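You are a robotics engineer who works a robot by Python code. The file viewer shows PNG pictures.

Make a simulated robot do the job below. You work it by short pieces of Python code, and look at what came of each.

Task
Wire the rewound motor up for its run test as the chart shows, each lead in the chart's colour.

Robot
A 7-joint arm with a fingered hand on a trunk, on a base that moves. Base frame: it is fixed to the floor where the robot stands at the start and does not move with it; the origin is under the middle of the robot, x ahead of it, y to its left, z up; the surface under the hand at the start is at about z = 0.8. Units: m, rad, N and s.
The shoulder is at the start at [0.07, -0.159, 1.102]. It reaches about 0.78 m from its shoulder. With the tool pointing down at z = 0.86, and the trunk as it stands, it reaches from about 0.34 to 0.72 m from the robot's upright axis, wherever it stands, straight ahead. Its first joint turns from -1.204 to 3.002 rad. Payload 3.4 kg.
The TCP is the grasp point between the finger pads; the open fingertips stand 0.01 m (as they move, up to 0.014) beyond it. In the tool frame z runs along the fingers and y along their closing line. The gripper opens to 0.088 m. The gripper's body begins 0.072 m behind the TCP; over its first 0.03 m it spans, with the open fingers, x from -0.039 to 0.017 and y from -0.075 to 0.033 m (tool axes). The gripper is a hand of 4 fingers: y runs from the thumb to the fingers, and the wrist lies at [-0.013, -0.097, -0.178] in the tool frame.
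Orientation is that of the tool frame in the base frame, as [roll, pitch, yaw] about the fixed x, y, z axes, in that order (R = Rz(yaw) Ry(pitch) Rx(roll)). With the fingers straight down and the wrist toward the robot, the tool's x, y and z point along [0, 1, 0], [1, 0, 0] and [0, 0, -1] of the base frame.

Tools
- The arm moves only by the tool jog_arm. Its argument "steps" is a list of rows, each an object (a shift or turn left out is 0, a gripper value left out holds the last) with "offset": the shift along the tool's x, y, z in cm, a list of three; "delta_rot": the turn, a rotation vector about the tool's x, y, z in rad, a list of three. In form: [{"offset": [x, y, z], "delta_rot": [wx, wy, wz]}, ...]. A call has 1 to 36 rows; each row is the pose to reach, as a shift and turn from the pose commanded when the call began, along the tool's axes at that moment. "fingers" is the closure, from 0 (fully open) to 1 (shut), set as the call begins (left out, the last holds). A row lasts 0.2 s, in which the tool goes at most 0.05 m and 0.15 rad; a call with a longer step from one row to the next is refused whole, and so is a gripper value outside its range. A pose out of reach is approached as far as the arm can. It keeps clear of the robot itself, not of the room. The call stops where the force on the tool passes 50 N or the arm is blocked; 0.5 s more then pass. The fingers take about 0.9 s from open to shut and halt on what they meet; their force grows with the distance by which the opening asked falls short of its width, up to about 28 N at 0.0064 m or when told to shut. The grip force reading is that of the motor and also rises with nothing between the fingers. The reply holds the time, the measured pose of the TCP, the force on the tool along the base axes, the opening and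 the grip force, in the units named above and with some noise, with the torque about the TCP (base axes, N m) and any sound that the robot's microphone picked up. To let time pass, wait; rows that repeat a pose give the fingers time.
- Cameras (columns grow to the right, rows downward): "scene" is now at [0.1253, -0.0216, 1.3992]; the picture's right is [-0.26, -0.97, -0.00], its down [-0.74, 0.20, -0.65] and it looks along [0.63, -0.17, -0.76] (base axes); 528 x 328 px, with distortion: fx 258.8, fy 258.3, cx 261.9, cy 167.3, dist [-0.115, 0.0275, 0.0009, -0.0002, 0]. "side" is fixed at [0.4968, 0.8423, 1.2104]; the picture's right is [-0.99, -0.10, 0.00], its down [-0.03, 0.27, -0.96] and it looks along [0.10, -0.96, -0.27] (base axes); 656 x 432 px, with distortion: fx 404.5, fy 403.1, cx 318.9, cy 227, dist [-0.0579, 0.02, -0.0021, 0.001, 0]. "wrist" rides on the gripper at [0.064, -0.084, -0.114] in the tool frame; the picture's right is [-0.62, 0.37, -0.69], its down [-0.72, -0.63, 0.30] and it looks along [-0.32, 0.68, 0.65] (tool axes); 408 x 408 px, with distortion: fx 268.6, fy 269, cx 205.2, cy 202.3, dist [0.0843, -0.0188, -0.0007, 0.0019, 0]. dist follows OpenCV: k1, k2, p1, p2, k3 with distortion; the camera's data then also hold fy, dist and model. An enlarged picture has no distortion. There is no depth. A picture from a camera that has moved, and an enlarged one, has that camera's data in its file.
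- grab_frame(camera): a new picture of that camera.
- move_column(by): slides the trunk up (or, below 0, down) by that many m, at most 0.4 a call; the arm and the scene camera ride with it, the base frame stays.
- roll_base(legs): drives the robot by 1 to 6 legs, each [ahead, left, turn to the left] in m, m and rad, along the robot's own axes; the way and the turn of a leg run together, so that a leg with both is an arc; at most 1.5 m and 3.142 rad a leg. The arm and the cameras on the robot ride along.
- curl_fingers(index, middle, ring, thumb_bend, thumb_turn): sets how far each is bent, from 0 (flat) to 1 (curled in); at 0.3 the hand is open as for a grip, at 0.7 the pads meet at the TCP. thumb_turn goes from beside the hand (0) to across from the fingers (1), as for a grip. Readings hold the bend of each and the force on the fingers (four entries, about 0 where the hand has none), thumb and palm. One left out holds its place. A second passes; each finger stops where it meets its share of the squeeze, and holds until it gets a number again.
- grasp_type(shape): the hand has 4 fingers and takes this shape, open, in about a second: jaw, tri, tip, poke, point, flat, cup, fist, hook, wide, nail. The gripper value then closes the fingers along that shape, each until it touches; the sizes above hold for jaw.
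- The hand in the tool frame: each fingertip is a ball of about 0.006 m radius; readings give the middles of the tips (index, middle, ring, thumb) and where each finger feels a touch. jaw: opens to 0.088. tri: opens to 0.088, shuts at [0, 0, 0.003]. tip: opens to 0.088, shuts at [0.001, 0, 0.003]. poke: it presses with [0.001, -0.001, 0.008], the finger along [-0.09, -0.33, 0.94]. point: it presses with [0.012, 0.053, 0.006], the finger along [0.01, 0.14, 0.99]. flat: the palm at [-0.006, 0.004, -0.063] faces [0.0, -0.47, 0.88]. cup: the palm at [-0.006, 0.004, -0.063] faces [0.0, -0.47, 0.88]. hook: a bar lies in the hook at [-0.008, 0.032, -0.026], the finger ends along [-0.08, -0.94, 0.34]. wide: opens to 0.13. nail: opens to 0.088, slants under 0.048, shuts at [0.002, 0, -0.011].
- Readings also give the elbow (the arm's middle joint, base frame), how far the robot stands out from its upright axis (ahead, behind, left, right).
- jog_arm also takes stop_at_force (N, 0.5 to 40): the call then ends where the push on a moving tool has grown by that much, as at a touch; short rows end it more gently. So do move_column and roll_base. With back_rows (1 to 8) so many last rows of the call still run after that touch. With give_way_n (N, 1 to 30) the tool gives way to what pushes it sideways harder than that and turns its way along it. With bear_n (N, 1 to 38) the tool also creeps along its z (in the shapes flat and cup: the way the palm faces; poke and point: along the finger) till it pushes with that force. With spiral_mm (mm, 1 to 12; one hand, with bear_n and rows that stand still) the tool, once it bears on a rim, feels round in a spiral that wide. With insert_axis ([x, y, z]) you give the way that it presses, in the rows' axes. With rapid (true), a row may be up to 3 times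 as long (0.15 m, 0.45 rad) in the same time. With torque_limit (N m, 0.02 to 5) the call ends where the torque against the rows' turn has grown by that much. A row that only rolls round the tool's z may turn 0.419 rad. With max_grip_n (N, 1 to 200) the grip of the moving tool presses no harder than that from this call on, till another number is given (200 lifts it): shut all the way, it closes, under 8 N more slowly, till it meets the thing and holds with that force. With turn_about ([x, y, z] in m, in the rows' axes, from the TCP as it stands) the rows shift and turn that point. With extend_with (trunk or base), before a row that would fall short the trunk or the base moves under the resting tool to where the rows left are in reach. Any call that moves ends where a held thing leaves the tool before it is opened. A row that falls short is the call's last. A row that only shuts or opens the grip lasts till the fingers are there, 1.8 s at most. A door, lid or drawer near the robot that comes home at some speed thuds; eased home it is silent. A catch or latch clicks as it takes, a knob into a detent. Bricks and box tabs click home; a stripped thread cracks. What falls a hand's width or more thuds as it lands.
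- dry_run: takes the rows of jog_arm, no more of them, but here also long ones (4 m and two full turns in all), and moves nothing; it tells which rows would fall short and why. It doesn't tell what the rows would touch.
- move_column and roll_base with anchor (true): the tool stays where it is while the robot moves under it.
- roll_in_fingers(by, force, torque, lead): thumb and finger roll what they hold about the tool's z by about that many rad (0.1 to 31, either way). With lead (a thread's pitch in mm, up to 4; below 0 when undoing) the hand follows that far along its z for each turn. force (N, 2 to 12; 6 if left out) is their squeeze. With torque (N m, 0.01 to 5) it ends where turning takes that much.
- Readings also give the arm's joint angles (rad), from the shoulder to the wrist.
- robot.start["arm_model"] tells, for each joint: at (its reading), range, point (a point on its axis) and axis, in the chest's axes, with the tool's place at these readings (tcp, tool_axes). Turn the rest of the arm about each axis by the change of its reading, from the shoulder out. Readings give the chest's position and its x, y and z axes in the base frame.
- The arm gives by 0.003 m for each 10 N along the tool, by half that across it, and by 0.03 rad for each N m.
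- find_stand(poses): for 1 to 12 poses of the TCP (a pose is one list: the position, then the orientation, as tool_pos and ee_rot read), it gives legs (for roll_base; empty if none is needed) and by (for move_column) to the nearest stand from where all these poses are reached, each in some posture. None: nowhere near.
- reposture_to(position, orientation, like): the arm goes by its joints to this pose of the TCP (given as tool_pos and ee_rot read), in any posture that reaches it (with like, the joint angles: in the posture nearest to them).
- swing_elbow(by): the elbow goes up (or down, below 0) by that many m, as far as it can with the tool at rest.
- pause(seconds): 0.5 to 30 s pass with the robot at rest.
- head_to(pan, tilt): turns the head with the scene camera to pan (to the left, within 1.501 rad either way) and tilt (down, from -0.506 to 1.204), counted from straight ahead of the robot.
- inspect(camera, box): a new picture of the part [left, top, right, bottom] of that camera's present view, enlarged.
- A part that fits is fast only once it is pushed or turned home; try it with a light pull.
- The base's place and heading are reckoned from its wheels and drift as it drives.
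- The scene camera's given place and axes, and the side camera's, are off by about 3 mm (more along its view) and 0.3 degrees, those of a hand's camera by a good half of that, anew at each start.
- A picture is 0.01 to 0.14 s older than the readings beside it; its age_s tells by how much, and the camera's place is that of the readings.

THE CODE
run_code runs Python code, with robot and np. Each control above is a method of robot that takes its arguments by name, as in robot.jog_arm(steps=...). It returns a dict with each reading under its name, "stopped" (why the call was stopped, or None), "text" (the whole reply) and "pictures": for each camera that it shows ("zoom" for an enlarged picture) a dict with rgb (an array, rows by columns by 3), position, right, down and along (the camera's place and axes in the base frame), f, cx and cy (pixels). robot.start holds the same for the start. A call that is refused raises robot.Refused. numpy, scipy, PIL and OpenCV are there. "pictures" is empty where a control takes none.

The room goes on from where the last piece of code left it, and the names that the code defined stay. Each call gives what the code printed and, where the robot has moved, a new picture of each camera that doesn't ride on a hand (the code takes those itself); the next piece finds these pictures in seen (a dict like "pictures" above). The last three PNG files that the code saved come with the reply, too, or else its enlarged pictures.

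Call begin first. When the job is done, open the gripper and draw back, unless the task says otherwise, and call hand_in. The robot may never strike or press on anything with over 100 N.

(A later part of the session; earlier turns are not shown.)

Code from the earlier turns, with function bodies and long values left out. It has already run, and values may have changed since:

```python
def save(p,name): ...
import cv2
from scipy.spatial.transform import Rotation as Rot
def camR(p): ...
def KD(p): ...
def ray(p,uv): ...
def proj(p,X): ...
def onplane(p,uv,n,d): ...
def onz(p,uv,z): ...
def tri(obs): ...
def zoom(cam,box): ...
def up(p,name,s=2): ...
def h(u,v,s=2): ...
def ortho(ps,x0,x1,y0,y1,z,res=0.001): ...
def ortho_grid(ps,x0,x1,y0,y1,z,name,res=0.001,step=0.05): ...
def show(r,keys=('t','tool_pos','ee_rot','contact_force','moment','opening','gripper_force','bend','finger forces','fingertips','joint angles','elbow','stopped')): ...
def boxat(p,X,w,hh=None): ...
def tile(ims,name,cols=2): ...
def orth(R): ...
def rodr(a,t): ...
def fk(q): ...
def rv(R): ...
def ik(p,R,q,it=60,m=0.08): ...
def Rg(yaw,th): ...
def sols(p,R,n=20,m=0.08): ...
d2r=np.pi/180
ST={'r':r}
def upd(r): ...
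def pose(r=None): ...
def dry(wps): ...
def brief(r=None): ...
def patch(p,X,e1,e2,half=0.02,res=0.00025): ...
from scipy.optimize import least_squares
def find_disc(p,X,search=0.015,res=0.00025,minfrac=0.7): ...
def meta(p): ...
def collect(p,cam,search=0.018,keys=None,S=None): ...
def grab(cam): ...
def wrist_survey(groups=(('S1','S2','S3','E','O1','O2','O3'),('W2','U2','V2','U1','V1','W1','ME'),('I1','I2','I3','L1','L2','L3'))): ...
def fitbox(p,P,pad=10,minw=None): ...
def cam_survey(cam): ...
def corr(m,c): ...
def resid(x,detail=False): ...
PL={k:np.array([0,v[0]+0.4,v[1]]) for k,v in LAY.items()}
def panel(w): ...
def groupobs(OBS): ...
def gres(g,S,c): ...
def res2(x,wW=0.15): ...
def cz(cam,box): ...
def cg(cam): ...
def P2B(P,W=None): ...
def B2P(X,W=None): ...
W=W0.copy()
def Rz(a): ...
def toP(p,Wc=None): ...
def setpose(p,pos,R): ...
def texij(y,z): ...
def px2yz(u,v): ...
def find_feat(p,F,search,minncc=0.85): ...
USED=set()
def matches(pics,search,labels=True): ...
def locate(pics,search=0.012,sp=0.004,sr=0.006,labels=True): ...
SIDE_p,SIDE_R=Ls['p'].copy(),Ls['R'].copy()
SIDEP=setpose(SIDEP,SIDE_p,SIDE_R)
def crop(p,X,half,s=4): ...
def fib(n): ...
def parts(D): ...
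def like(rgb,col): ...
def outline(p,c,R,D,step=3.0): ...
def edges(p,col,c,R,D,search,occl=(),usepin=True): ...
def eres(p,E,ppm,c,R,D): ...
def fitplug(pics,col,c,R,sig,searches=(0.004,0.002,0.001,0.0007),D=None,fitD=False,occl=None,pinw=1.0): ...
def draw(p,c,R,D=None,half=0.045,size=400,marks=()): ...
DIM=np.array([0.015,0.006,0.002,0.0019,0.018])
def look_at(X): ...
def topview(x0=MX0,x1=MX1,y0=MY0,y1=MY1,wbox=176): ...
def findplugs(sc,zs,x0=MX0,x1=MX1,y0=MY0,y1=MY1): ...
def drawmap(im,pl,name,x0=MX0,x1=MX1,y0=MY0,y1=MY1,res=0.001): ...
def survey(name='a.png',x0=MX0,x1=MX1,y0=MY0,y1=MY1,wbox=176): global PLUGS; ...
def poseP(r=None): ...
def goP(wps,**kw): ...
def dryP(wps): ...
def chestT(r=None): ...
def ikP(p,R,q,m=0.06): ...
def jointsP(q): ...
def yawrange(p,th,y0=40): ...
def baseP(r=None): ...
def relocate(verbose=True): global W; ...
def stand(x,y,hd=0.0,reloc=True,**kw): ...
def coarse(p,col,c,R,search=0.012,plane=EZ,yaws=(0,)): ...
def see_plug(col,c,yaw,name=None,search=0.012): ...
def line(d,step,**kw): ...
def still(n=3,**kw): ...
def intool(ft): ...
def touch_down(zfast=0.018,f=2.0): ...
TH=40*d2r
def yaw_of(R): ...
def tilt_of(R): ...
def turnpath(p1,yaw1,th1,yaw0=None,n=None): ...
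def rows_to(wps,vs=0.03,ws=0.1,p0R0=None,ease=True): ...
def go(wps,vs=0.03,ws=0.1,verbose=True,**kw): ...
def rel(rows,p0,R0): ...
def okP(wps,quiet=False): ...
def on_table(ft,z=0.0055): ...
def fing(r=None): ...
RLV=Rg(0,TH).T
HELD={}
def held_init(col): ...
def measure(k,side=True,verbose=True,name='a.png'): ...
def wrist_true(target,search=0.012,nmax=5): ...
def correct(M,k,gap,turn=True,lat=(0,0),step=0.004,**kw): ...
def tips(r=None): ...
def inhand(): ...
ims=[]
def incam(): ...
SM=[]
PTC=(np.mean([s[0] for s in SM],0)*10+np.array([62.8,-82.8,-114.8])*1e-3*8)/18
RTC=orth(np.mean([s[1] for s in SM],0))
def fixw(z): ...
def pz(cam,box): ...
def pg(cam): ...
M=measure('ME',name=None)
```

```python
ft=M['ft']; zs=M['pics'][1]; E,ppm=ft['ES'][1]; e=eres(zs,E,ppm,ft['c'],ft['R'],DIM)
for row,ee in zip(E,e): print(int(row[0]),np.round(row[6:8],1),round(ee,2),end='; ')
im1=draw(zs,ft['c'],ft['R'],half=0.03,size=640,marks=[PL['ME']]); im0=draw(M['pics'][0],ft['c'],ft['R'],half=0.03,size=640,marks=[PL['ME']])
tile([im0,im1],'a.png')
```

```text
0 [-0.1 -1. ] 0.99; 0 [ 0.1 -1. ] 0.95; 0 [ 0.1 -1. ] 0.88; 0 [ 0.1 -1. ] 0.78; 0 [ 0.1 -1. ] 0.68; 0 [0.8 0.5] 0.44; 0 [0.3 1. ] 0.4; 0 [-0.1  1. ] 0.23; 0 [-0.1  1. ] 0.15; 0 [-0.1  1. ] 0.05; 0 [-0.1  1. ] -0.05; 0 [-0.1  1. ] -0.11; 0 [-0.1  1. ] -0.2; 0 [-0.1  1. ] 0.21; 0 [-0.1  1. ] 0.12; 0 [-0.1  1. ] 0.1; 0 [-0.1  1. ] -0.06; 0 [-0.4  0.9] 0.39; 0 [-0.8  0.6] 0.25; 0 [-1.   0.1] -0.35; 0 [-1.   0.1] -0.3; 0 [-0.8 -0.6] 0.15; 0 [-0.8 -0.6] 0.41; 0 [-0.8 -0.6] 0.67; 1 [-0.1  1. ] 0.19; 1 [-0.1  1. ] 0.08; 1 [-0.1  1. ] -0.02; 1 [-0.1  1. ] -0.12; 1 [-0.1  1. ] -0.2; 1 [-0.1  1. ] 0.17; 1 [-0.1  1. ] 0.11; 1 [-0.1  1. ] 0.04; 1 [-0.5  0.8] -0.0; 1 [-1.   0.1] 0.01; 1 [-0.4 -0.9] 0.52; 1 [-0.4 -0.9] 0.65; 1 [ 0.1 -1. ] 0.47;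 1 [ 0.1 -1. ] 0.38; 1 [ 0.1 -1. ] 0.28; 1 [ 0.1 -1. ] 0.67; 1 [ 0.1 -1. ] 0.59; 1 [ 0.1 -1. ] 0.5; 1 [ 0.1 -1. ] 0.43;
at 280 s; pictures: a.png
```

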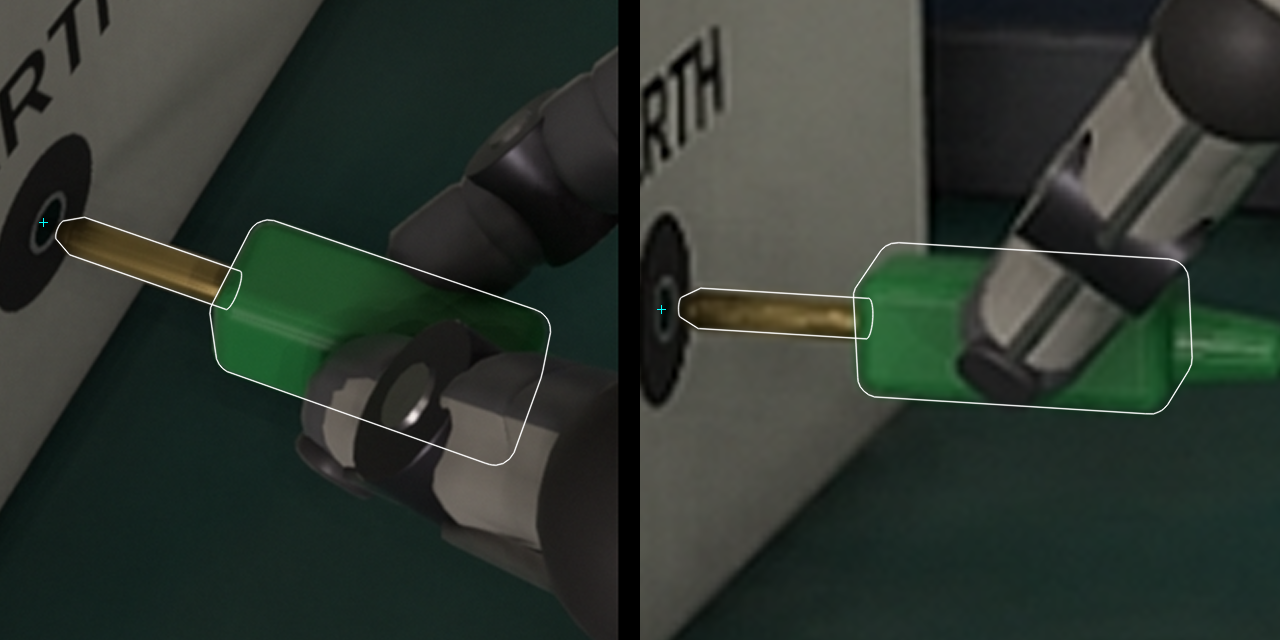

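```python
def fitplug(pics,col,c,R,sig,searches=(0.004,0.002,0.001,0.0007),D=None,fitD=False,occl=None,pinw=1.0,bias=None):
    D0=DIM.copy(); c0,R0=np.array(c,float),R.copy(); npic=len(pics); x=np.zeros(6+4*npic); sig=np.array(sig,float)
    bias=(0.0003 if npic>1 else 0.00004) if bias is None else bias
    def un(x): return c0+R0@x[:3],R0@Rot.from_rotvec(x[3:6]).as_matrix()
    def er(x,i,E,ppm):
        c,R=un(x); b=x[6+4*i:10+4*i]
        return eres(pics[i],E,ppm,c,R,D0+[b[3],0,0,0,b[2]])+np.where(E[:,0]==1,b[1],b[0])*1e3
    for sr in searches:
        c,R=un(x); ES=[edges(p,col,c,R,D0,sr,occl[i] if occl else ()) for i,p in enumerate(pics)]
        def f(x):
            e=np.concatenate([er(x,i,E,ppm)*np.where(E[:,0]==1,pinw,1)/max(0.12,sr*1e3/6,500/ppm) for i,(E,ppm) in enumerate(ES)])
            e=np.sign(e)*np.sqrt(np.log1p(e*e))
            return np.r_[e*0.7,x[:6]/sig,x[6:]/bias]
        x=least_squares(f,x,x_scale=1e-3,max_nfev=12).x
    c,R=un(x); es=[er(x,i,E,ppm) for i,(E,ppm) in enumerate(ES)]
    return dict(c=c,R=R,D=D0,n=[(int(((E[:,0]==0)&(abs(e)<0.35)).sum()),int(((E[:,0]==1)&(abs(e)<0.35)).sum())) for e,(E,_) in zip(es,ES)],med=[round(float(np.median(abs(e))),3) if len(e) else None for e in es],ES=ES,b=np.round(x[6:]*1e3,2))
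M=measure('ME',name=None); print(M['ft']['b'])
correct(M,'ME',0.001,turn=False); M=measure('ME',name=None); fing()
if np.hypot(*(M['tip']-PL['ME'])[1:])<0.0008:
    correct(M,'ME',-0.001,turn=False,step=0.0006,stop_at_force=3); M=measure('ME'); fing()
```

```text
loc n 6 rms 0.02 sd [0.28 0.21 0.19] arm err [ 1.2  0.1 -0.2] | fit [(33, 58), (22, 19)] [0.031, 0.107] | in hand [ 3.7  0.5 -6.3] [-1.7  0.3  4.4]
   tip-socket mm [-1.8   0.31  0.26] yaw 1.4 pitch(up) 1.0
[-0.17 -0.02  0.09 -0.15 -0.29 -0.22 -0.   -0.09]
loc n 6 rms 0.02 sd [0.28 0.21 0.19] arm err [ 2.3 -1.1 -1.6] | fit [(32, 56), (22, 19)] [0.028, 0.113] | in hand [ 3.8  0.5 -6.3] [-0.6  0.3  4.6]
   tip-socket mm [-0.71  0.23  0.02] yaw 1.5 pitch(up) 1.0
open 0.0045 ff [26.2, 0.0, 0.0, 0.1, 26.2, 0.0] tips [0.001, 0.0074, 0.0029] [0.0002, -0.0109, 0.0024] touch [[0.0012, 0.0046, 0.0031], None, None, [0.0012, -0.0074, 0.0022]] F [-0.21, -0.13, -0.07]
loc n 6 rms 0.02 sd [0.28 0.2  0.19] arm err [ 1.7 -0.8 -0.9] | fit [(32, 52), (22, 19)] [0.035, 0.098] | in hand [ 3.7  0.5 -6.3] [0.6 0.4 4.5]
   tip-socket mm [0.67 0.11 0.13] yaw 1.4 pitch(up) 1.0
open 0.0045 ff [26.2, 0.0, 0.0, 0.1, 26.1, 0.0] tips [0.001, 0.0074, 0.0029] [0.0002, -0.0109, 0.0024] touch [[0.0007, 0.0039, 0.0027], None, None, [0.0009, -0.0079, 0.0019]] F [0.01, 0.04, -0.33]
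at 282 s; pictures: scene, side, a.png
```

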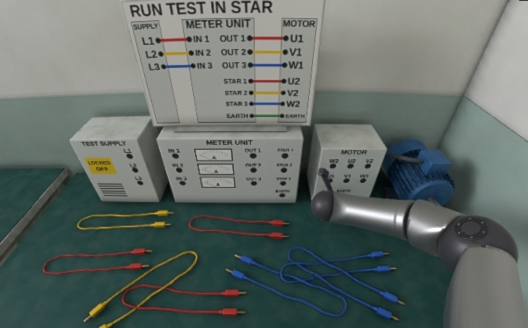

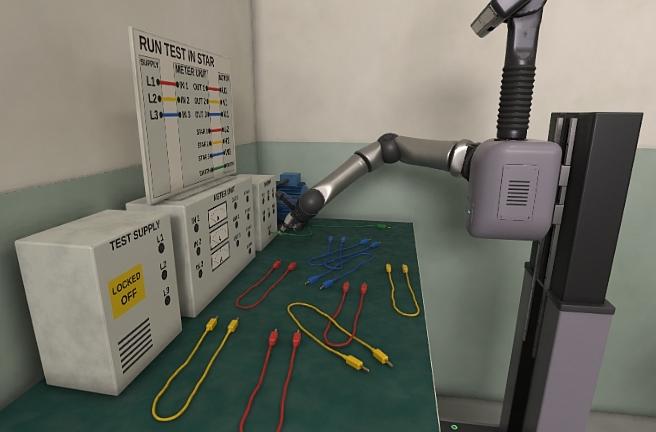

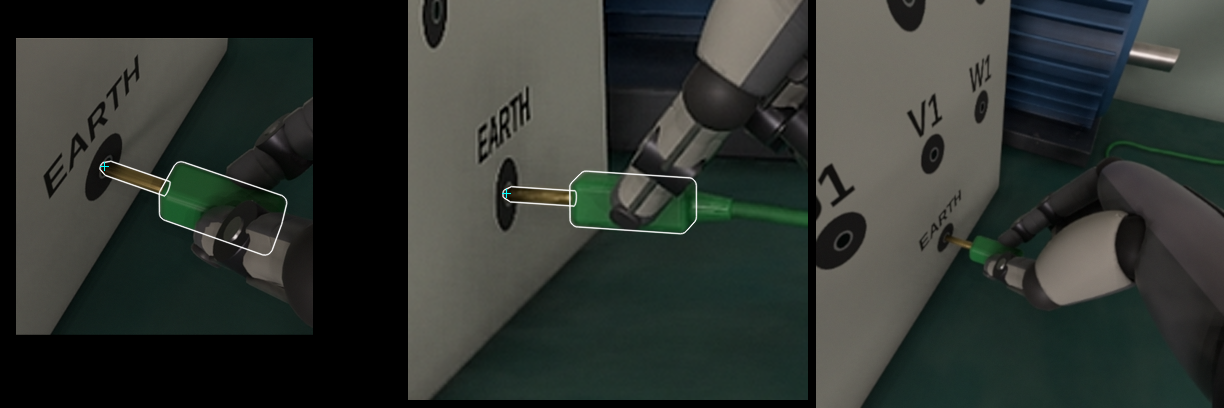

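```python
_edges0=edges
def edges(p,col,c,R,D,search,occl=(),usepin=True):
    E,ppm=_edges0(p,col,c,R,D,search,occl,usepin)
    if len(E):
        PT=parts(D); X=np.zeros((len(E),3))
        for q in (0,1):
            m=E[:,0]==q; t=E[m,3:4]; X[m]=PT[q][E[m,1].astype(int)]*(1-t)+PT[q][E[m,2].astype(int)]*t
        E=E[((c+X@R.T)[:,0]<-0.0012)|(E[:,0]==0)]
    return E,ppm
for i in range(3):
    r=line([0.003,0,0],0.0006,stop_at_force=8,hold=3); print(r['stopped'],r.get('mean force'),r['contact_force'],[l for l in r['text'].split('\n') if 'sound' in l or 'heard' in l])
    M=measure('ME')
    if r['stopped']: break
```

```text
None [-0.33, 0.94, 0.3] [-0.2, 0.8, -1.1] []
loc n 6 rms 0.02 sd [0.25 0.19 0.18] arm err [ 1.5 -1.3 -0.5] | fit [(33, 35), (22, 11)] [0.034, 0.132] | in hand [ 3.6  0.6 -6.5] [0.3 0.4 6.4]
   tip-socket mm [ 4.09 -0.27 -0.02] yaw 3.4 pitch(up) 1.0
None [-3.33, 0.54, 0.45] [-3.0, 0.9, -0.3] []
loc n 6 rms 0.02 sd [0.25 0.19 0.18] arm err [-0.  -0.4 -0.3] | fit [(32, 25), (22, 9)] [0.04, 0.126] | in hand [ 3.3  0.5 -6.5] [-0.   0.5  5.5]
   tip-socket mm [ 6.07 -0.29 -0.14] yaw 2.5 pitch(up) 0.8
None [-3.39, 0.19, 0.28] [-4.0, 0.3, -0.1] []
loc n 7 rms 0.04 sd [0.17 0.12 0.13] arm err [ 0.5 -1.2 -1. ] | fit [(31, 17), (20, 4)] [0.039, 0.107] | in hand [ 3.2  0.4 -6.6] [0.6 1.4 4.8]
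   tip-socket mm [ 9.   -0.24 -0.16] yaw 1.8 pitch(up) -0.0
at 290 s; pictures: scene, side, a.png
```

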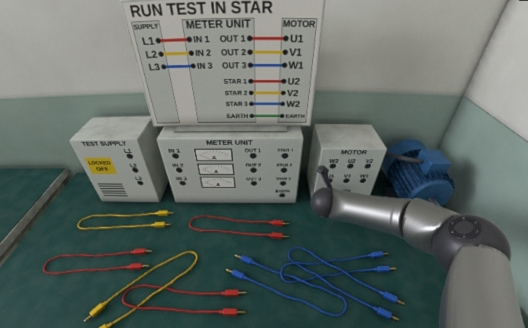

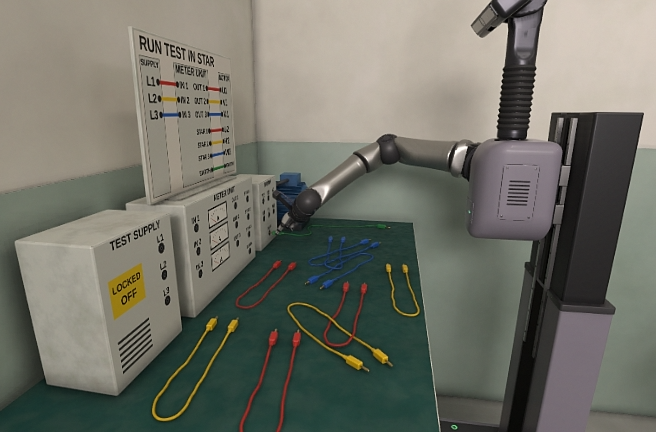

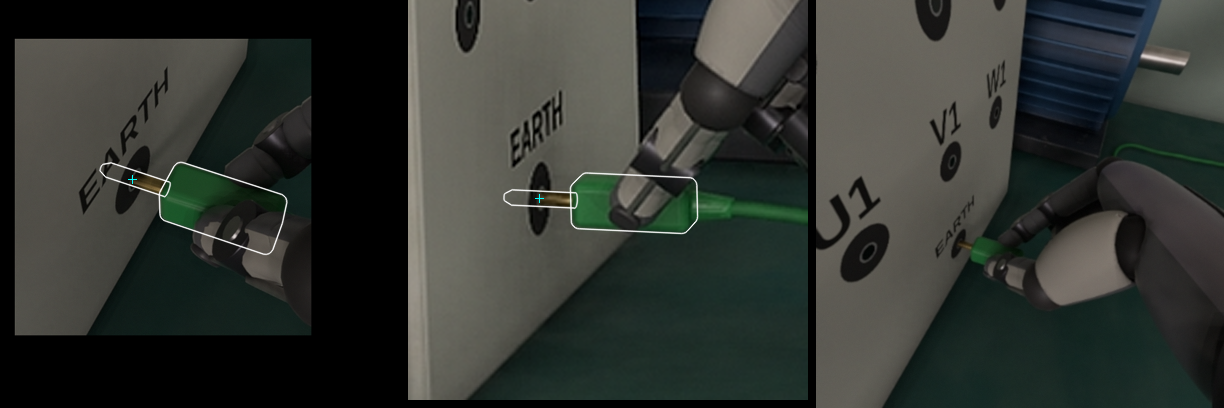

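```python
r=line([0.013,0,0],0.0006,stop_at_force=7); print(r['text'].split('\n')[-1],r['contact_force']); r=still(3); fing()
M=measure('ME')
```

```text
stopped in row 14: the force on the tool changed by as much as was asked; the commanded pose now lies on the row's line, as far along as the tool got [-6.5, 1.1, 0.6]
open 0.0045 ff [25.2, 0.0, 0.0, 0.1, 26.5, 0.0] tips [0.001, 0.0074, 0.0029] [0.0008, -0.0099, 0.0021] touch [[0.0005, 0.0038, 0.003], None, None, [0.0015, -0.0078, 0.0022]] F [-5.25, 1.47, 0.22]
loc n 7 rms 0.04 sd [0.16 0.12 0.13] arm err [ 2.  -1.5 -0. ] | fit [(32, 2), (23, 0)] [0.043, 0.125] | in hand [ 3.6  0.6 -6.6] [0.8 2.  3.3]
   tip-socket mm [13.23 -0.46 -0.49] yaw 0.4 pitch(up) -0.8
at 294 s; pictures: scene, side, a.png
```

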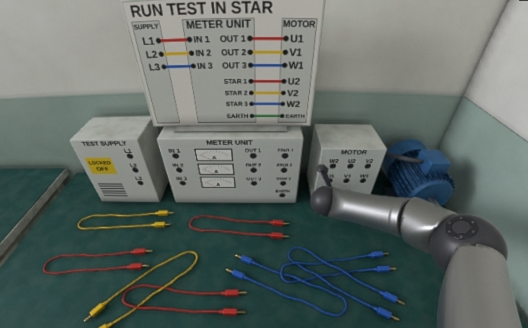

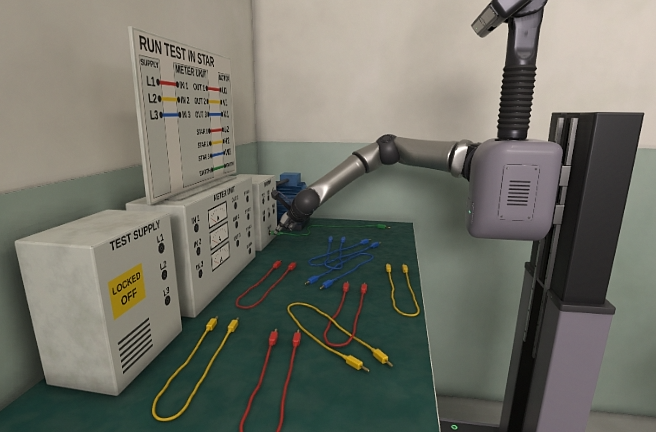

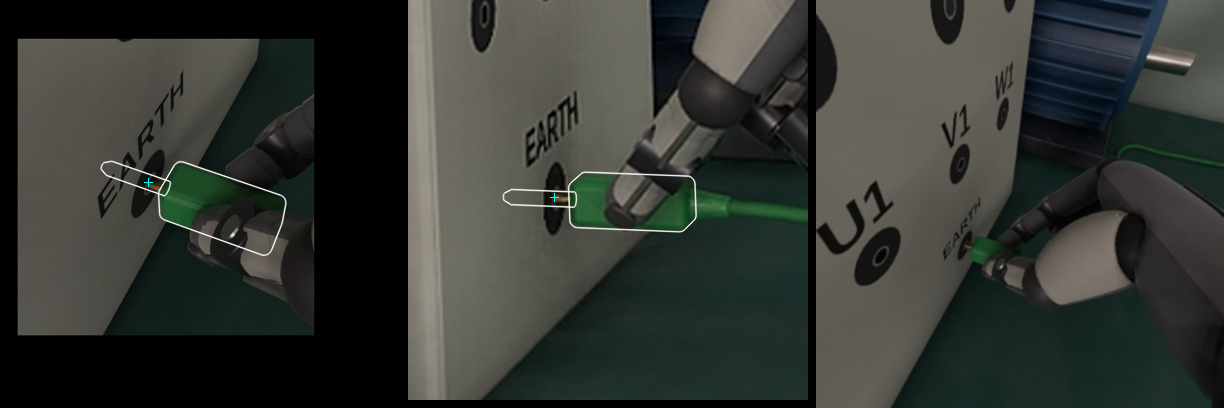

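```python
for i in range(5):
    r=line([0.002,0,0],0.0005,stop_at_force=12,hold=3); print(bool(r['stopped']),r.get('mean force'),r['contact_force'],r['moment'],r.get('sound'),[k for k in r if k not in robot.start])
    M=measure('ME'); F=r.get('mean force',r['contact_force'])
    if r['stopped'] or F[0]<-15 or M['tip'][0]>0.0177: break
```

```text
False [-7.83, 1.05, 0.18] [-7.4, 1.2, 1.1] [0.0, 0.01, 0.0] None ['mean force', 'touch', "joints allow a turn about the tool's z of"]
loc n 7 rms 0.04 sd [0.16 0.12 0.13] arm err [ 2.  -1.5  0.1] | fit [(30, 2), (24, 1)] [0.043, 0.153] | in hand [ 3.1  0.4 -6.7] [1.5 1.3 4.1]
   tip-socket mm [13.26 -0.07  0.02] yaw 1.1 pitch(up) -0.2
False [-10.8, 2.01, 0.52] [-10.2, 2.0, 1.2] [-0.01, 0.01, 0.0] None ['mean force', 'touch', "joints allow a turn about the tool's z of"]
loc n 7 rms 0.04 sd [0.16 0.12 0.13] arm err [ 1.  -0.5  0.1] | fit [(31, 0), (22, 0)] [0.044, 0.076] | in hand [ 2.6  0.4 -6.6] [0.3 1.8 3.7]
   tip-socket mm [14.03 -0.27 -0.36] yaw 0.6 pitch(up) -0.7
False [-8.62, 0.6, 0.87] [-9.1, 0.8, 0.3] [-0.01, 0.02, 0.0] None ['mean force', 'touch', "joints allow a turn about the tool's z of", 'heard']
loc n 6 rms 0.04 sd [0.19 0.12 0.18] arm err [ 1.8  0.6 -1.1] | fit [(31, 0), (23, 0)] [0.038, 0.088] | in hand [ 3.1  0.4 -6.5] [0.9 1.9 2.9]
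   tip-socket mm [17.98 -0.49 -0.63] yaw -0.2 pitch(up) -0.8
at 301 s; pictures: scene, side, a.png
```

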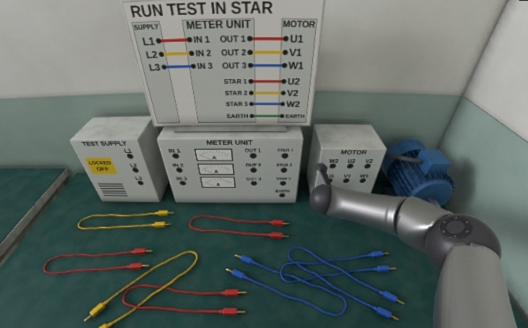

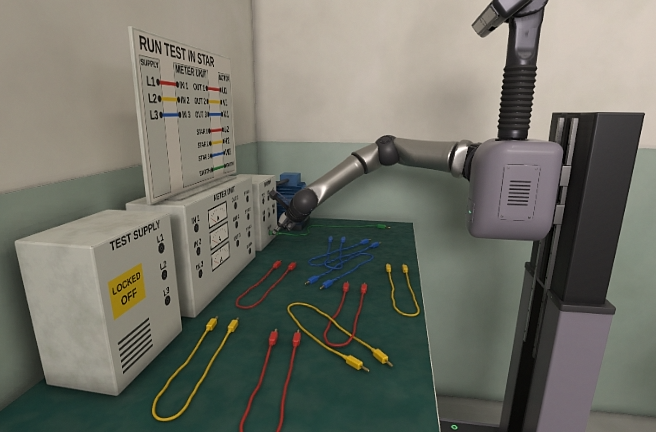

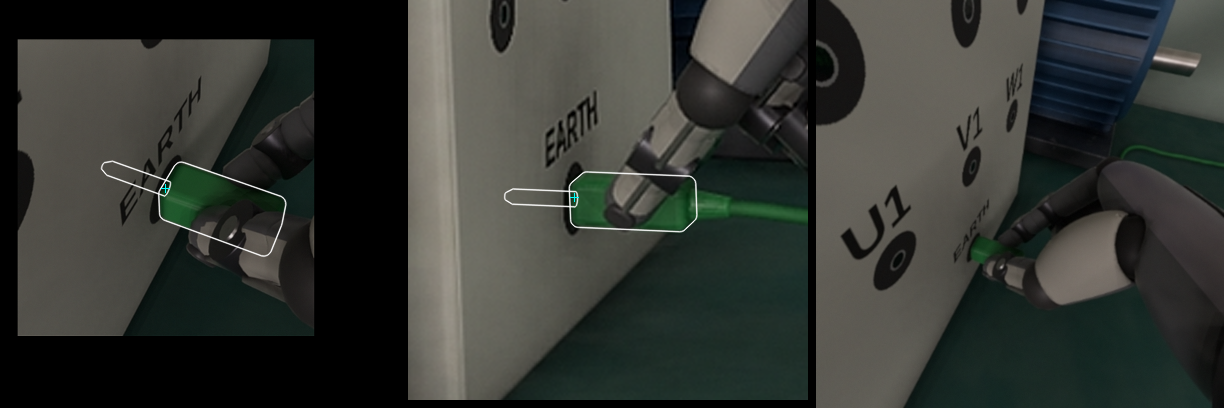

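```python
print(r['heard'])
def release(k,open_=0.70):
    r=line([-0.002,0,0],0.001,hold=3); print('eased',r.get('mean force'))
    r=still(5,fingers=open_); 
    r=line([-0.03,0,0.03],0.006,stop_at_force=4)
    if r['stopped']: print('STOP on retreat',r['stopped'],r['contact_force'])
    USED.add(k)
def check_seat(k,col,name=None):
    z=pz('side',boxat(SIDEP,PL[k]+[-0.015,0,0],110)); ft=fitplug([z],col,PL[k]+[-0.015,0,0],np.eye(3),[.004,.0002,.002,.05,.05,.01],searches=(0.003,0.0015,0.001),bias=0.0002)
    print(k,'seat: gap %.1f mm'%(-(ft['c'][0]+0.015)*1e3),'dz %.1f'%((ft['c'][2]-PL[k][2])*1e3),ft['n'])
    return draw(z,ft['c'],ft['R'],half=0.06,size=400)
release('ME'); line([-0.05,0,0.04],0.015)
im=check_seat('ME','green'); tile([im,pg('wrist')],'a.png')
```

```text
snap
eased [-5.25, 1.01, 1.35]
ME seat: gap 0.0 mm dz -0.3 [(39, 0)]
at 308 s; pictures: scene, side, a.png
```

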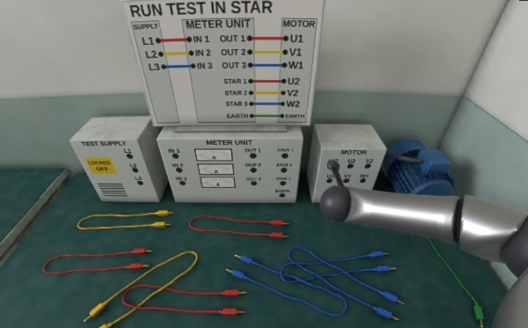

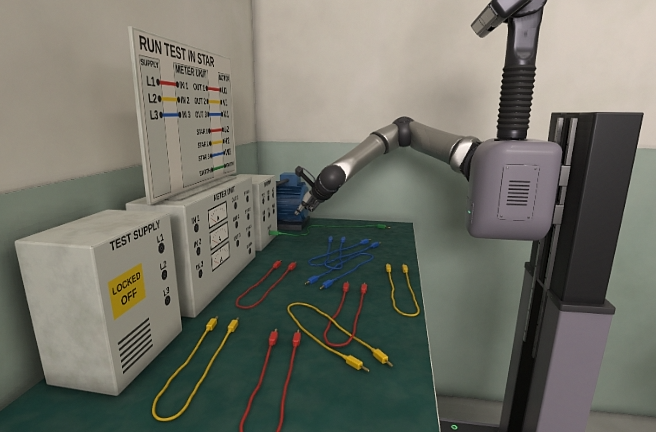

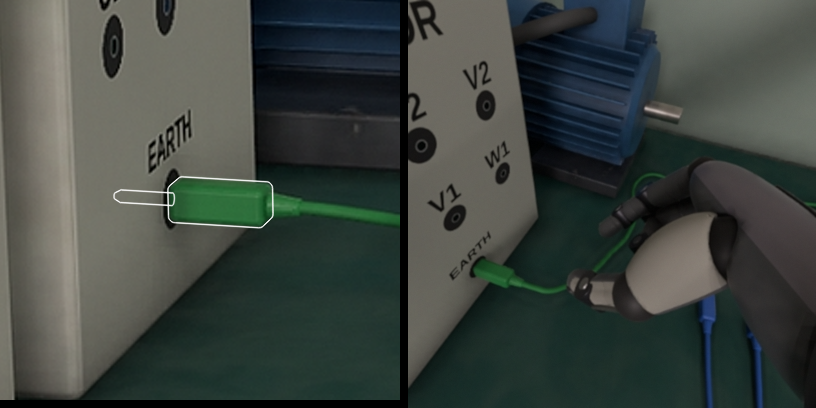

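```python
def dirv(y): return np.array([np.cos(y),np.sin(y),0])
def wrap(a): return (a+np.pi)%(2*np.pi)-np.pi
def see_plug(col,c,yaw,search=0.014,yaws=(-0.3,-0.15,0,0.15,0.3)):
    w=pg('wrist'); dist=(c-w['position'])@w['along']; z=pz('wrist',boxat(w,c,int(np.clip((0.07+2*search)*w['f']/dist,68,330))))
    sc_,c1,R1=coarse(z,col,c,Rz(yaw),search,yaws=yaws)
    ft=fitplug([z],col,c1,R1,[.004,.004,.002,.1,.05,.15],searches=(0.003,0.002,0.001,0.0007))
    ft['yaw']=yaw+wrap(float(np.arctan2(ft['R'][1,0],ft['R'][0,0]))-yaw); ft['score']=sc_; ft['z']=z; ft['im']=draw(z,ft['c'],ft['R'],half=0.045,size=330); ft['col']=col
    ft['ok']=ft['n'][0][0]>=35 and ft['n'][0][1]>=12
    print('seen:',np.round(ft['c'],4),'d',np.round((ft['c']-c)*1e3,1),'yaw %.1f'%(ft['yaw']/d2r),'roll,pitch',np.round(Rot.from_matrix(ft['R']).as_euler('xyz')[:2]/d2r,1),ft['n'],ft['med'],'score',round(sc_,2))
    return ft
class Halt(Exception): pass
def must(r,what):
    if r['stopped']: raise Halt(what+': '+str(r['stopped']))
    return r
def safe(path,extra=(),**kw):
    if isinstance(path,tuple): path=[path]
    if not okP(list(path)+list(extra)): raise Halt('not in reach')
    return must(goP(path,**kw),'move')
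def relmove(ps,Rs,wps,vs=0.012,ws=0.08,**kw):
    """waypoints relative to the reading (ps,Rs) taken with the picture, so that its noise cancels"""
    rows=rows_to(wps,vs,ws,p0R0=(ps,Rs)); return upd(robot.jog_arm(steps=rel(rows,ps,Rs),**kw))
PICS=[]
def view(pl,hy,th,via=(),yaw0=None,zs=0.10,back=0.03):
    """come over the plug with the hand's heading hy (not wrapped) and look at it"""
    c=np.r_[pl['c'][:2],0.006]; Rt=Rg(hy,th); pv=c+[0,0,0.038]-dirv(hy)*back
    path=turnpath(np.r_[pv[:2],zs],hy,th,yaw0=yaw0)+[(pv,Rt)]
    safe(path,[(c+[0,0,0.005],Rt)],fingers=0.66); upd(robot.pause(seconds=0.5))
    ft=see_plug(pl['col'],c,pl['yaw']); PICS.append(ft['im']); ft['hy']=hy+wrap(ft['yaw']-pl['yaw']); ft['th']=th
    return ft
def grip(ft,force=200,axial=None,lift=0.03,open_=None):
    if not ft['ok']: raise Halt('plug not seen well')
    th=ft['th']; Rt=Rg(ft['hy'],th); ps,Rs=poseP(); c=ft['c']
    if axial is None: axial=-0.0065 if th>0.3 else 0.0
    t=c+dirv(ft['yaw'])*axial+Rt[:,1]*0.001
    kw={} if open_ is None else dict(fingers=open_)
    must(relmove(ps,Rs,[(np.r_[t[:2],max(ps[2]-0.004,c[2]+0.028)],Rt)],**kw),'over the plug')
    r=line([0,0,-(max(ps[2]-0.004,c[2]+0.028)-(c[2]+0.012))],0.004,stop_at_force=3.5)
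    if r['stopped']: raise Halt('touched early at %s, %s'%(poseP()[0],r.get('touch')))
    r=line([0,0,-0.012],0.0007,stop_at_force=2.0); hgt=poseP()[0][2]-c[2]; print('touch %.1f mm over the plug axis'%(hgt*1e3),bool(r['stopped']),r.get('touch'))
    if hgt>0.0105: raise Halt('touched high')
    line([0,0,0.001],0.001,hold=1)
    r=still(7,fingers=1.0,max_grip_n=min(force,12))
    r=line([0,0,lift],0.005,hold=1,stop_at_force=6) if force<=12 else line([0,0,0.004],0.002)
    if force>12: still(3,fingers=1.0,max_grip_n=force); r=line([0,0,lift-0.004],0.005,hold=1,stop_at_force=6)
    fing(); must(r,'lift')
    if not 0.003<r['opening']<0.011 or r['finger forces'][0]<5: raise Halt('bad grip')
    held_init(ft['col']); HELD['c']=RLV@np.array([0.0045,0.001,-0.006]); HELD['rev']=abs(wrap(ft['hy']-ft['yaw']))>1.5
def lay(path,col):
    safe(path,vs=0.02); touch_down(0.02); still(5,fingers=0.66); line([0,0,0.035],0.006)
    p,R=poseP(); c=np.r_[p[:2],0.006]; line(-0.03*dirv(yaw_of(R)),0.012,hold=2)
    y=yaw_of(R)+(np.pi if HELD['rev'] else 0)
    ft=see_plug(col,c,wrap(y),search=0.018,yaws=np.arange(-1.0,1.01,0.2)); PICS.append(ft['im']); return ft
def out(name='a.png',cols=4):
    if PICS: tile(PICS,name,min(cols,len(PICS)))
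    PICS.clear()
try:
    line([-0.04,0,0.03],0.015)
    ft=view(dict(col='green',c=np.array([-0.351,-0.459]),yaw=160*d2r),-20*d2r,0)
    grip(ft,force=10); hy=ft['hy']
    path=[([-0.34,-0.43,0.045],Rg(hy-0.5,0)),([-0.31,-0.39,0.045],Rg(hy-1.3,0)),([-0.27,-0.365,0.045],Rg(hy-2.1,0)),([-0.225,-0.355,0.04],Rg(-195*d2r,0))]
    g19=lay(path,'green'); brief()
except Halt as e: print('HALT',e)
out()
```

```text
seen: [-0.3534 -0.4579  0.0054] d [-2.4  1.1 -0.6] yaw 159.6 roll,pitch [ 1.5 -0.8] [(72, 41)] [0.032] score 0.93
touch 6.4 mm over the plug axis True None
open 0.0046 ff [9.4, 0.0, 0.0, 0.0, 9.6, 0.0] tips [0.0012, 0.0062, 0.0029] [0.0053, -0.0125, 0.0032] touch [[0.0014, 0.0038, 0.0036], None, None, [0.004, -0.0092, 0.0019]] F [0.2, -0.1, -0.6]
touch at [-0.2254 -0.3546  0.0141] True
seen: [-0.2255 -0.3493  0.0061] d [0.9 6.5 0.1] yaw 2.1 roll,pitch [-10.4  -0.9] [(71, 35)] [0.041] score 0.77
t 344.0 p [0.5707, -0.5322, 0.8467] rpy [3.14, 0.0, 2.796] F [0.1, -0.4, 0.8] open 0.0293 q [1.806, 1.121, 0.904, 0.958, 2.597, 1.326, 1.389] elb [0.2922, -0.5083, 1.1051] chest [0.1156, -0.0918, 1.087] stop None
at 344 s; pictures: scene, side, a.png
```

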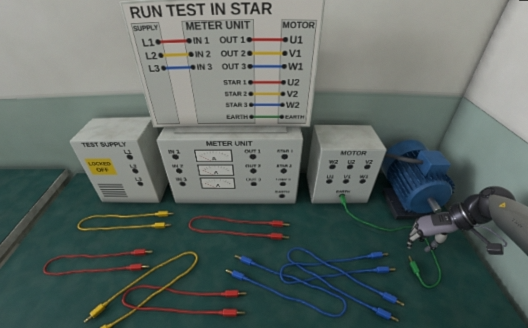

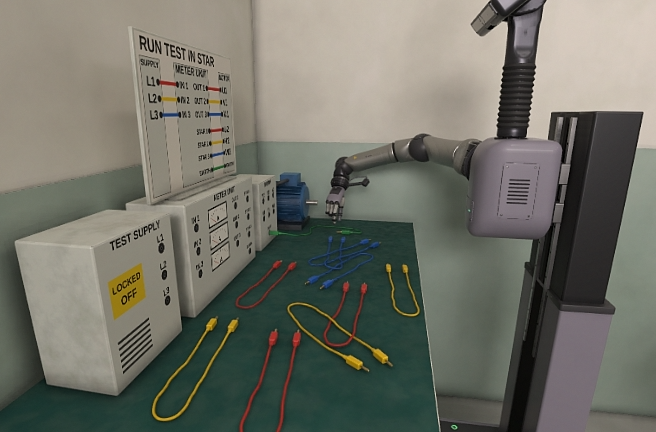

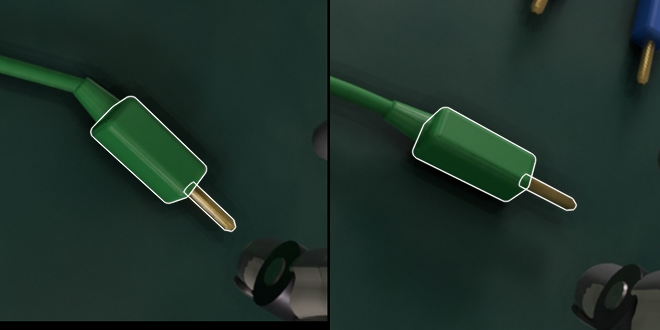

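```python
def measure(k,side=True,verbose=True,keep=False):
    upd(robot.pause(seconds=0.5))
    w,L,pt,Rt=wrist_true(k); col=HELD['col']; c=pt+Rt@HELD['c']; R=Rt@HELD['R']
    wt=setpose(w,L['p'],L['R']); z=setpose(pz('wrist',boxat(wt,c+R[:,0]*0.014,136)),L['p'],L['R']); pics=[z]
    if side: pics.append(pz('side',boxat(SIDEP,c,110)))
    def occ(p):
        o=[]
        for X,r_ in (([0,-0.012,0.003],0.0075),([0,-0.017,-0.006],0.0075),([0,-0.022,-0.014],0.009),([0,-0.025,-0.028],0.008),([0.001,0.008,0.001],0.006)):
            X=pt+Rt@np.array(X); o.append((proj(p,X)[0],r_*p['f']/((X-p['position'])@p['along'])))
        return o
    fresh=HELD['fresh']
    if fresh:
        vr=c-z['position']; vr/=np.linalg.norm(vr)
        _,c,R=coarse(z,col,c,R,0.007,plane=vr,yaws=(-0.3,-0.2,-0.1,0,0.1,0.2,0.3))
        f0=fitplug([z],col,c,R,[.003]*3+[.05,.1,.1],searches=(0.003,0.0015),occl=[occ(z)],pinw=1.5); c,R=f0['c'],f0['R']
    sig=[.003,.002,.002,.06,.1,.1] if fresh else [.001,.0006,.0006,.03,.03,.05]
    ft=fitplug(pics,col,c,R,sig,searches=((0.003,0.002,0.001,0.0008) if fresh else (0.002,0.001,0.0008)),occl=[occ(p) for p in pics],pinw=1.5,bias=0.0003)
    HELD.update(c=Rt.T@(ft['c']-pt),R=Rt.T@ft['R'],fresh=False); a=ft['R'][:,0]; tip=ft['c']+a*0.033
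    M=dict(tip=tip,a=a,pt=pt,Rt=Rt,L=L,ft=ft,pics=pics,w=wt,c=ft['c'],e=tip-PL[k],nloc=len(set(L['names'])),k=k)
    M['lat']=float(np.hypot(*M['e'][1:])); M['ang']=float(np.arccos(a[0]))
    if verbose:
        print(' tip',np.round(M['e']*1e3,1),'yaw %.1f pit %.1f'%(np.arctan2(a[1],a[0])/d2r,np.arcsin(a[2])/d2r),'| loc',M['nloc'],'%.2f'%L['rms'],'| fit',ft['n'],'| hand',np.round(RLV.T@HELD['c']*1e3,1),np.round(Rot.from_matrix(RLV.T@HELD['R']).as_euler('xyz')/d2r).astype(int),'F',np.round(Rz(-W[3])@ST['r']['mean force'],1))
    ST['M']=M
    if keep: shot(M)
    return M
def shot(M,wide=False):
    for p in M['pics']: PICS.append(draw(p,M['ft']['c'],M['ft']['R'],half=0.045,size=330,marks=[PL[M['k']]]))
    if wide: PICS.append(cv2.resize(M['w']['rgb'],(330,330),interpolation=cv2.INTER_AREA))
def prepose(k,back=0.075): return PL[k]+[-back,0,0.008]
def align(k,side=True):
    M=measure(k,side,keep=True)
    if M['nloc']<3 or M['L']['rms']>0.25 or M['ft']['n'][0][1]<25 or M['ang']>0.35: raise Halt('poor first measure')
    must(correct(M,k,0.012,stop_at_force=3),'to 12 mm'); M=measure(k,side)
    must(correct(M,k,0.004,turn=M['ang']>1.2*d2r,step=0.002,stop_at_force=3),'to 4 mm'); M=measure(k,side)
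    return M
def enter(k,M,side=True):
    for attempt in range(3):
        for i in range(6):
            if M['nloc']<3 or M['L']['rms']>0.25 or M['ft']['n'][0][1]<20: raise Halt('poor measure')
            if M['lat']<0.00055 and M['e'][0]>-0.0026: break
            correct(M,k,0.0015 if M['lat']<0.0012 else 0.0025,turn=False,step=0.001); M=measure(k,side)
        else: raise Halt('does not settle')
        r=correct(M,k,-0.002,turn=False,step=0.0006,stop_at_force=3); M=measure(k,side)
        if M['e'][0]>0.0006 and M['lat']<0.001: return M
        print(' missed, back off'); line([-0.004,0,0],0.002); M=measure(k,side)
    raise Halt('does not enter')
def home(k,M,side=True):
    r=line([0.009-M['e'][0],0,0],0.0007,stop_at_force=8); M=measure(k,side); heard=[]
    if M['e'][0]<0.005 or M['lat']>0.0015: raise Halt('stuck in the mouth')
    r=line([0.0215-M['e'][0],0,0],0.0006,stop_at_force=14,hold=2); heard.append(r.get('heard')); M=measure(k,side)
    for i in range(4):
        if M['e'][0]>0.0174: break
        if ST['r']['mean force'][0]<-19: raise Halt('high force, not home')
        r=line([0.002,0,0],0.0005,stop_at_force=14,hold=2); heard.append(r.get('heard')); M=measure(k,side)
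    print(' heard',heard); shot(M)
    if M['e'][0]<0.0174: raise Halt('not home')
    return M
def release(k,open_=0.70):
    F=(Rz(-W[3])@ST['r'].get('mean force',ST['r']['contact_force']))[0]
    r=line([float(np.clip((F+2)*0.0005,-0.004,-0.0005)),0,0],0.001,hold=1)
    r=still(5,fingers=open_); USED.add(k)
    must(line([-0.025,0,0.025],0.006,stop_at_force=4),'retreat')
try:
    line([-0.03,0.02,0.05],0.015)
    ft=view(g19,g19['yaw'],TH,yaw0=-195*d2r); brief()
    grip(ft)
    safe(turnpath([-0.17,-0.25,0.07],0,TH)+[([-0.13,-0.06,0.07],Rg(0,TH)),(prepose('E'),Rg(0,TH))],[(PL['E']+[-0.015,0,0.006],Rg(0,TH))],vs=0.02,stop_at_force=6); brief()
    M=align('E'); shot(M,True)
except Halt as e: print('HALT',e)
out()
```

```text
seen: [-0.2306 -0.355   0.0045] d [-5.1 -5.7 -1.5] yaw 3.0 roll,pitch [-11.8  -1.4] [(61, 43)] [0.035] score 0.79
t 354.6 p [0.5129, -0.514, 0.8445] rpy [3.141, -0.697, -0.049] F [0.6, 0.1, -0.7] open 0.0293 q [2.67, 0.981, -0.269, 2.262, 0.414, 1.075, 0.208] elb [0.244, -0.4983, 1.2072] chest [0.1148, -0.0913, 1.0893] stop None
touch 6.7 mm over the plug axis True None
open 0.0053 ff [26.8, 0.0, 0.1, 0.0, 26.9, 0.0] tips [0.001, 0.0075, 0.0034] [0.0021, -0.0104, 0.0018] touch [[0.0016, 0.005, 0.0025], None, None, [0.0018, -0.0072, 0.0031]] F [-0.2, 0.1, 0.7]
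STOPPED: stopped in row 4: the held thing left the tool; the commanded pose is now the measured one
off by 0.3382 0.037
HALT move: stopped in row 4: the held thing left the tool; the commanded pose is now the measured one
at 368 s; pictures: scene, side, a.png
```

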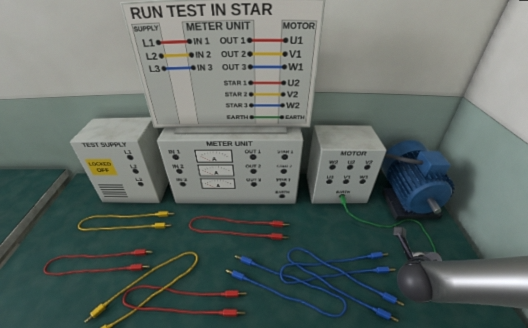

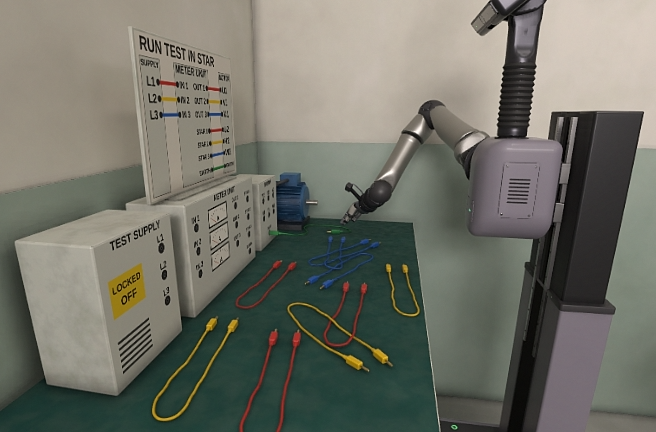

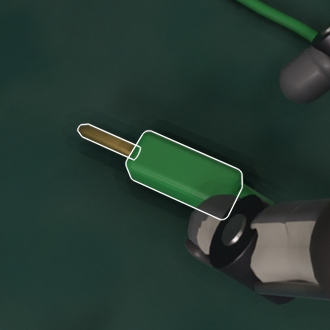

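```python
fing(); print(ST['r'].get('heard'),poseP()[0])
still(4,fingers=0.66); line([-0.03,0,0.01],0.01,hold=2)
w=pg('wrist'); zs=pz('side',boxat(SIDEP,[-0.2,-0.35,0.01],110)); tile([w,zs],'a.png')
```

```text
open 0.0 ff [0.0, 0.0, 0.0, 0.0, 0.0, 0.0] tips [0.0027, -0.0078, -0.0016] [-0.0052, 0.0038, 0.0001] touch None F [-0.2, -0.1, 0.4]
None [-0.2203 -0.3304  0.0495]
at 371 s; pictures: scene, side, a.png
```

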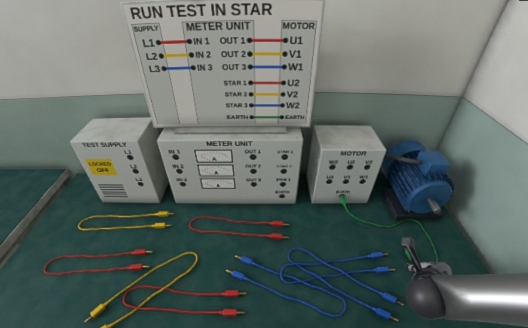

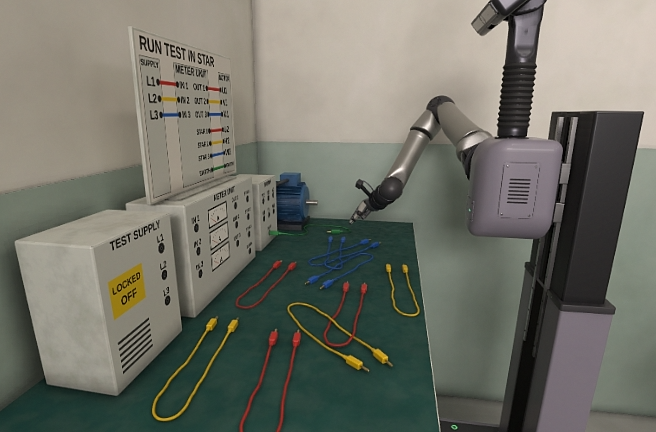

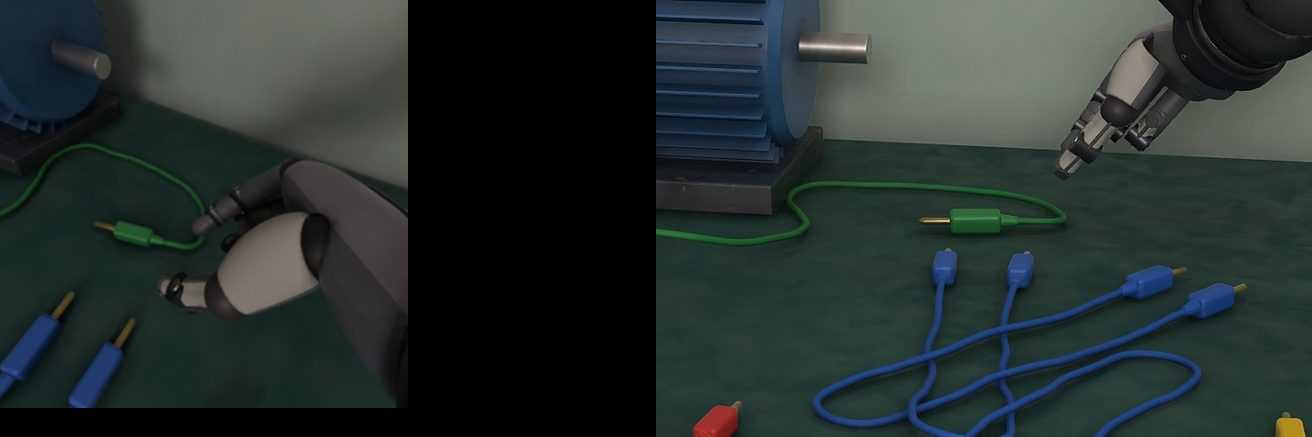

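```python
def FP(r=None):
    r=r or ST['r']; return Rz(-W[3])@np.array(r.get('mean force',r['contact_force']))
def grip(ft,force=13,axial=None,lift=0.03,open_=None):
    if not ft['ok']: raise Halt('plug not seen well')
    th=ft['th']; Rt=Rg(ft['hy'],th); ps,Rs=poseP(); c=ft['c']
    if axial is None: axial=-0.006 if th>0.3 else 0.0
    t=c+dirv(ft['yaw'])*axial+Rt[:,1]*0.001
    kw={} if open_ is None else dict(fingers=open_)
    z1=max(ps[2]-0.004,c[2]+0.028)
    must(relmove(ps,Rs,[(np.r_[t[:2],z1],Rt)],**kw),'over the plug')
    r=line([0,0,-(z1-(c[2]+0.012))],0.004,stop_at_force=3.5)
    if r['stopped']: raise Halt('touched early at %s, %s'%(poseP()[0],r.get('touch')))
    r=line([0,0,-0.012],0.0007,stop_at_force=2.0); hgt=poseP()[0][2]-c[2]
    if hgt>0.0105: raise Halt('touched high %.4f'%hgt)
    r=still(3,fingers=0.76)
    for i in range(4):
        if FP()[2]>2.2: break
        r=line([0,0,-0.001],0.001,hold=3)
    print('down: %.1f mm over the plug axis, F'%((poseP()[0][2]-c[2])*1e3),np.round(FP(),1),r.get('touch'))
    r=still(6,fingers=1.0,max_grip_n=8); print('shut F',np.round(FP(),1),r.get('touch'))
    line([0,0,0.005],0.002)
    if force>8: still(3,fingers=1.0,max_grip_n=force)
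    r=line([0,0,lift-0.005],0.005,hold=2,stop_at_force=6)
    fing(); must(r,'lift')
    if not 0.003<r['opening']<0.012 or r['finger forces'][0]<5: raise Halt('bad grip')
    held_init(ft['col']); HELD['c']=RLV@np.array([0.0045,0.001,-0.005]); HELD['rev']=abs(wrap(ft['hy']-ft['yaw']))>1.5
try:
    c0=onz(pz('side',boxat(SIDEP,[-0.2,-0.35,0.01],110)),(976-656,221),0.006); print(c0)
    ft=see_plug('green',c0,0.0,search=0.03,yaws=np.arange(-0.6,0.61,0.2))
    ft=view(ft,ft['yaw'],TH,zs=0.06)
    grip(ft)
    w=pg('wrist'); p,R=poseP(); PICS.append(pz('wrist',boxat(w,p+R@RLV@[0.01,0,0],130))['rgb']); PICS.append(crop(pz('side',boxat(SIDEP,p,110)),p,50,4)['rgb'])
except Halt as e: print('HALT',e)
out()
```

```text
[-0.1951 -0.3602  0.006 ]
seen: [-0.1929 -0.3583  0.0042] d [ 2.3  1.9 -1.8] yaw 11.4 roll,pitch [-12.3  -0.9] [(71, 33)] [0.066] score 0.91
seen: [-0.1947 -0.3577  0.0037] d [-1.8  0.6 -2.3] yaw 11.7 roll,pitch [-11.5  -1.7] [(71, 43)] [0.041] score 0.88
down: 8.8 mm over the plug axis, F [-1.1  0.2  3.1] [[-0.004, 0.0174, 0.0101], None, None, [-0.0037, -0.0189, 0.0106]]
shut F [-0.6 -0.2  3.4] [[0.0024, 0.0052, 0.0045], None, None, [0.0002, -0.0098, 0.0038]]
open 0.0058 ff [5.9, 0.0, 0.0, 0.0, 6.1, 0.1] tips [0.0009, 0.0076, 0.0037] [0.0014, -0.0116, 0.0016] touch [[0.0009, 0.0046, 0.0042], None, None, [0.0001, -0.007, 0.0015]] F [-0.08, 0.46, 0.45]
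at 387 s; pictures: scene, side, a.png
```

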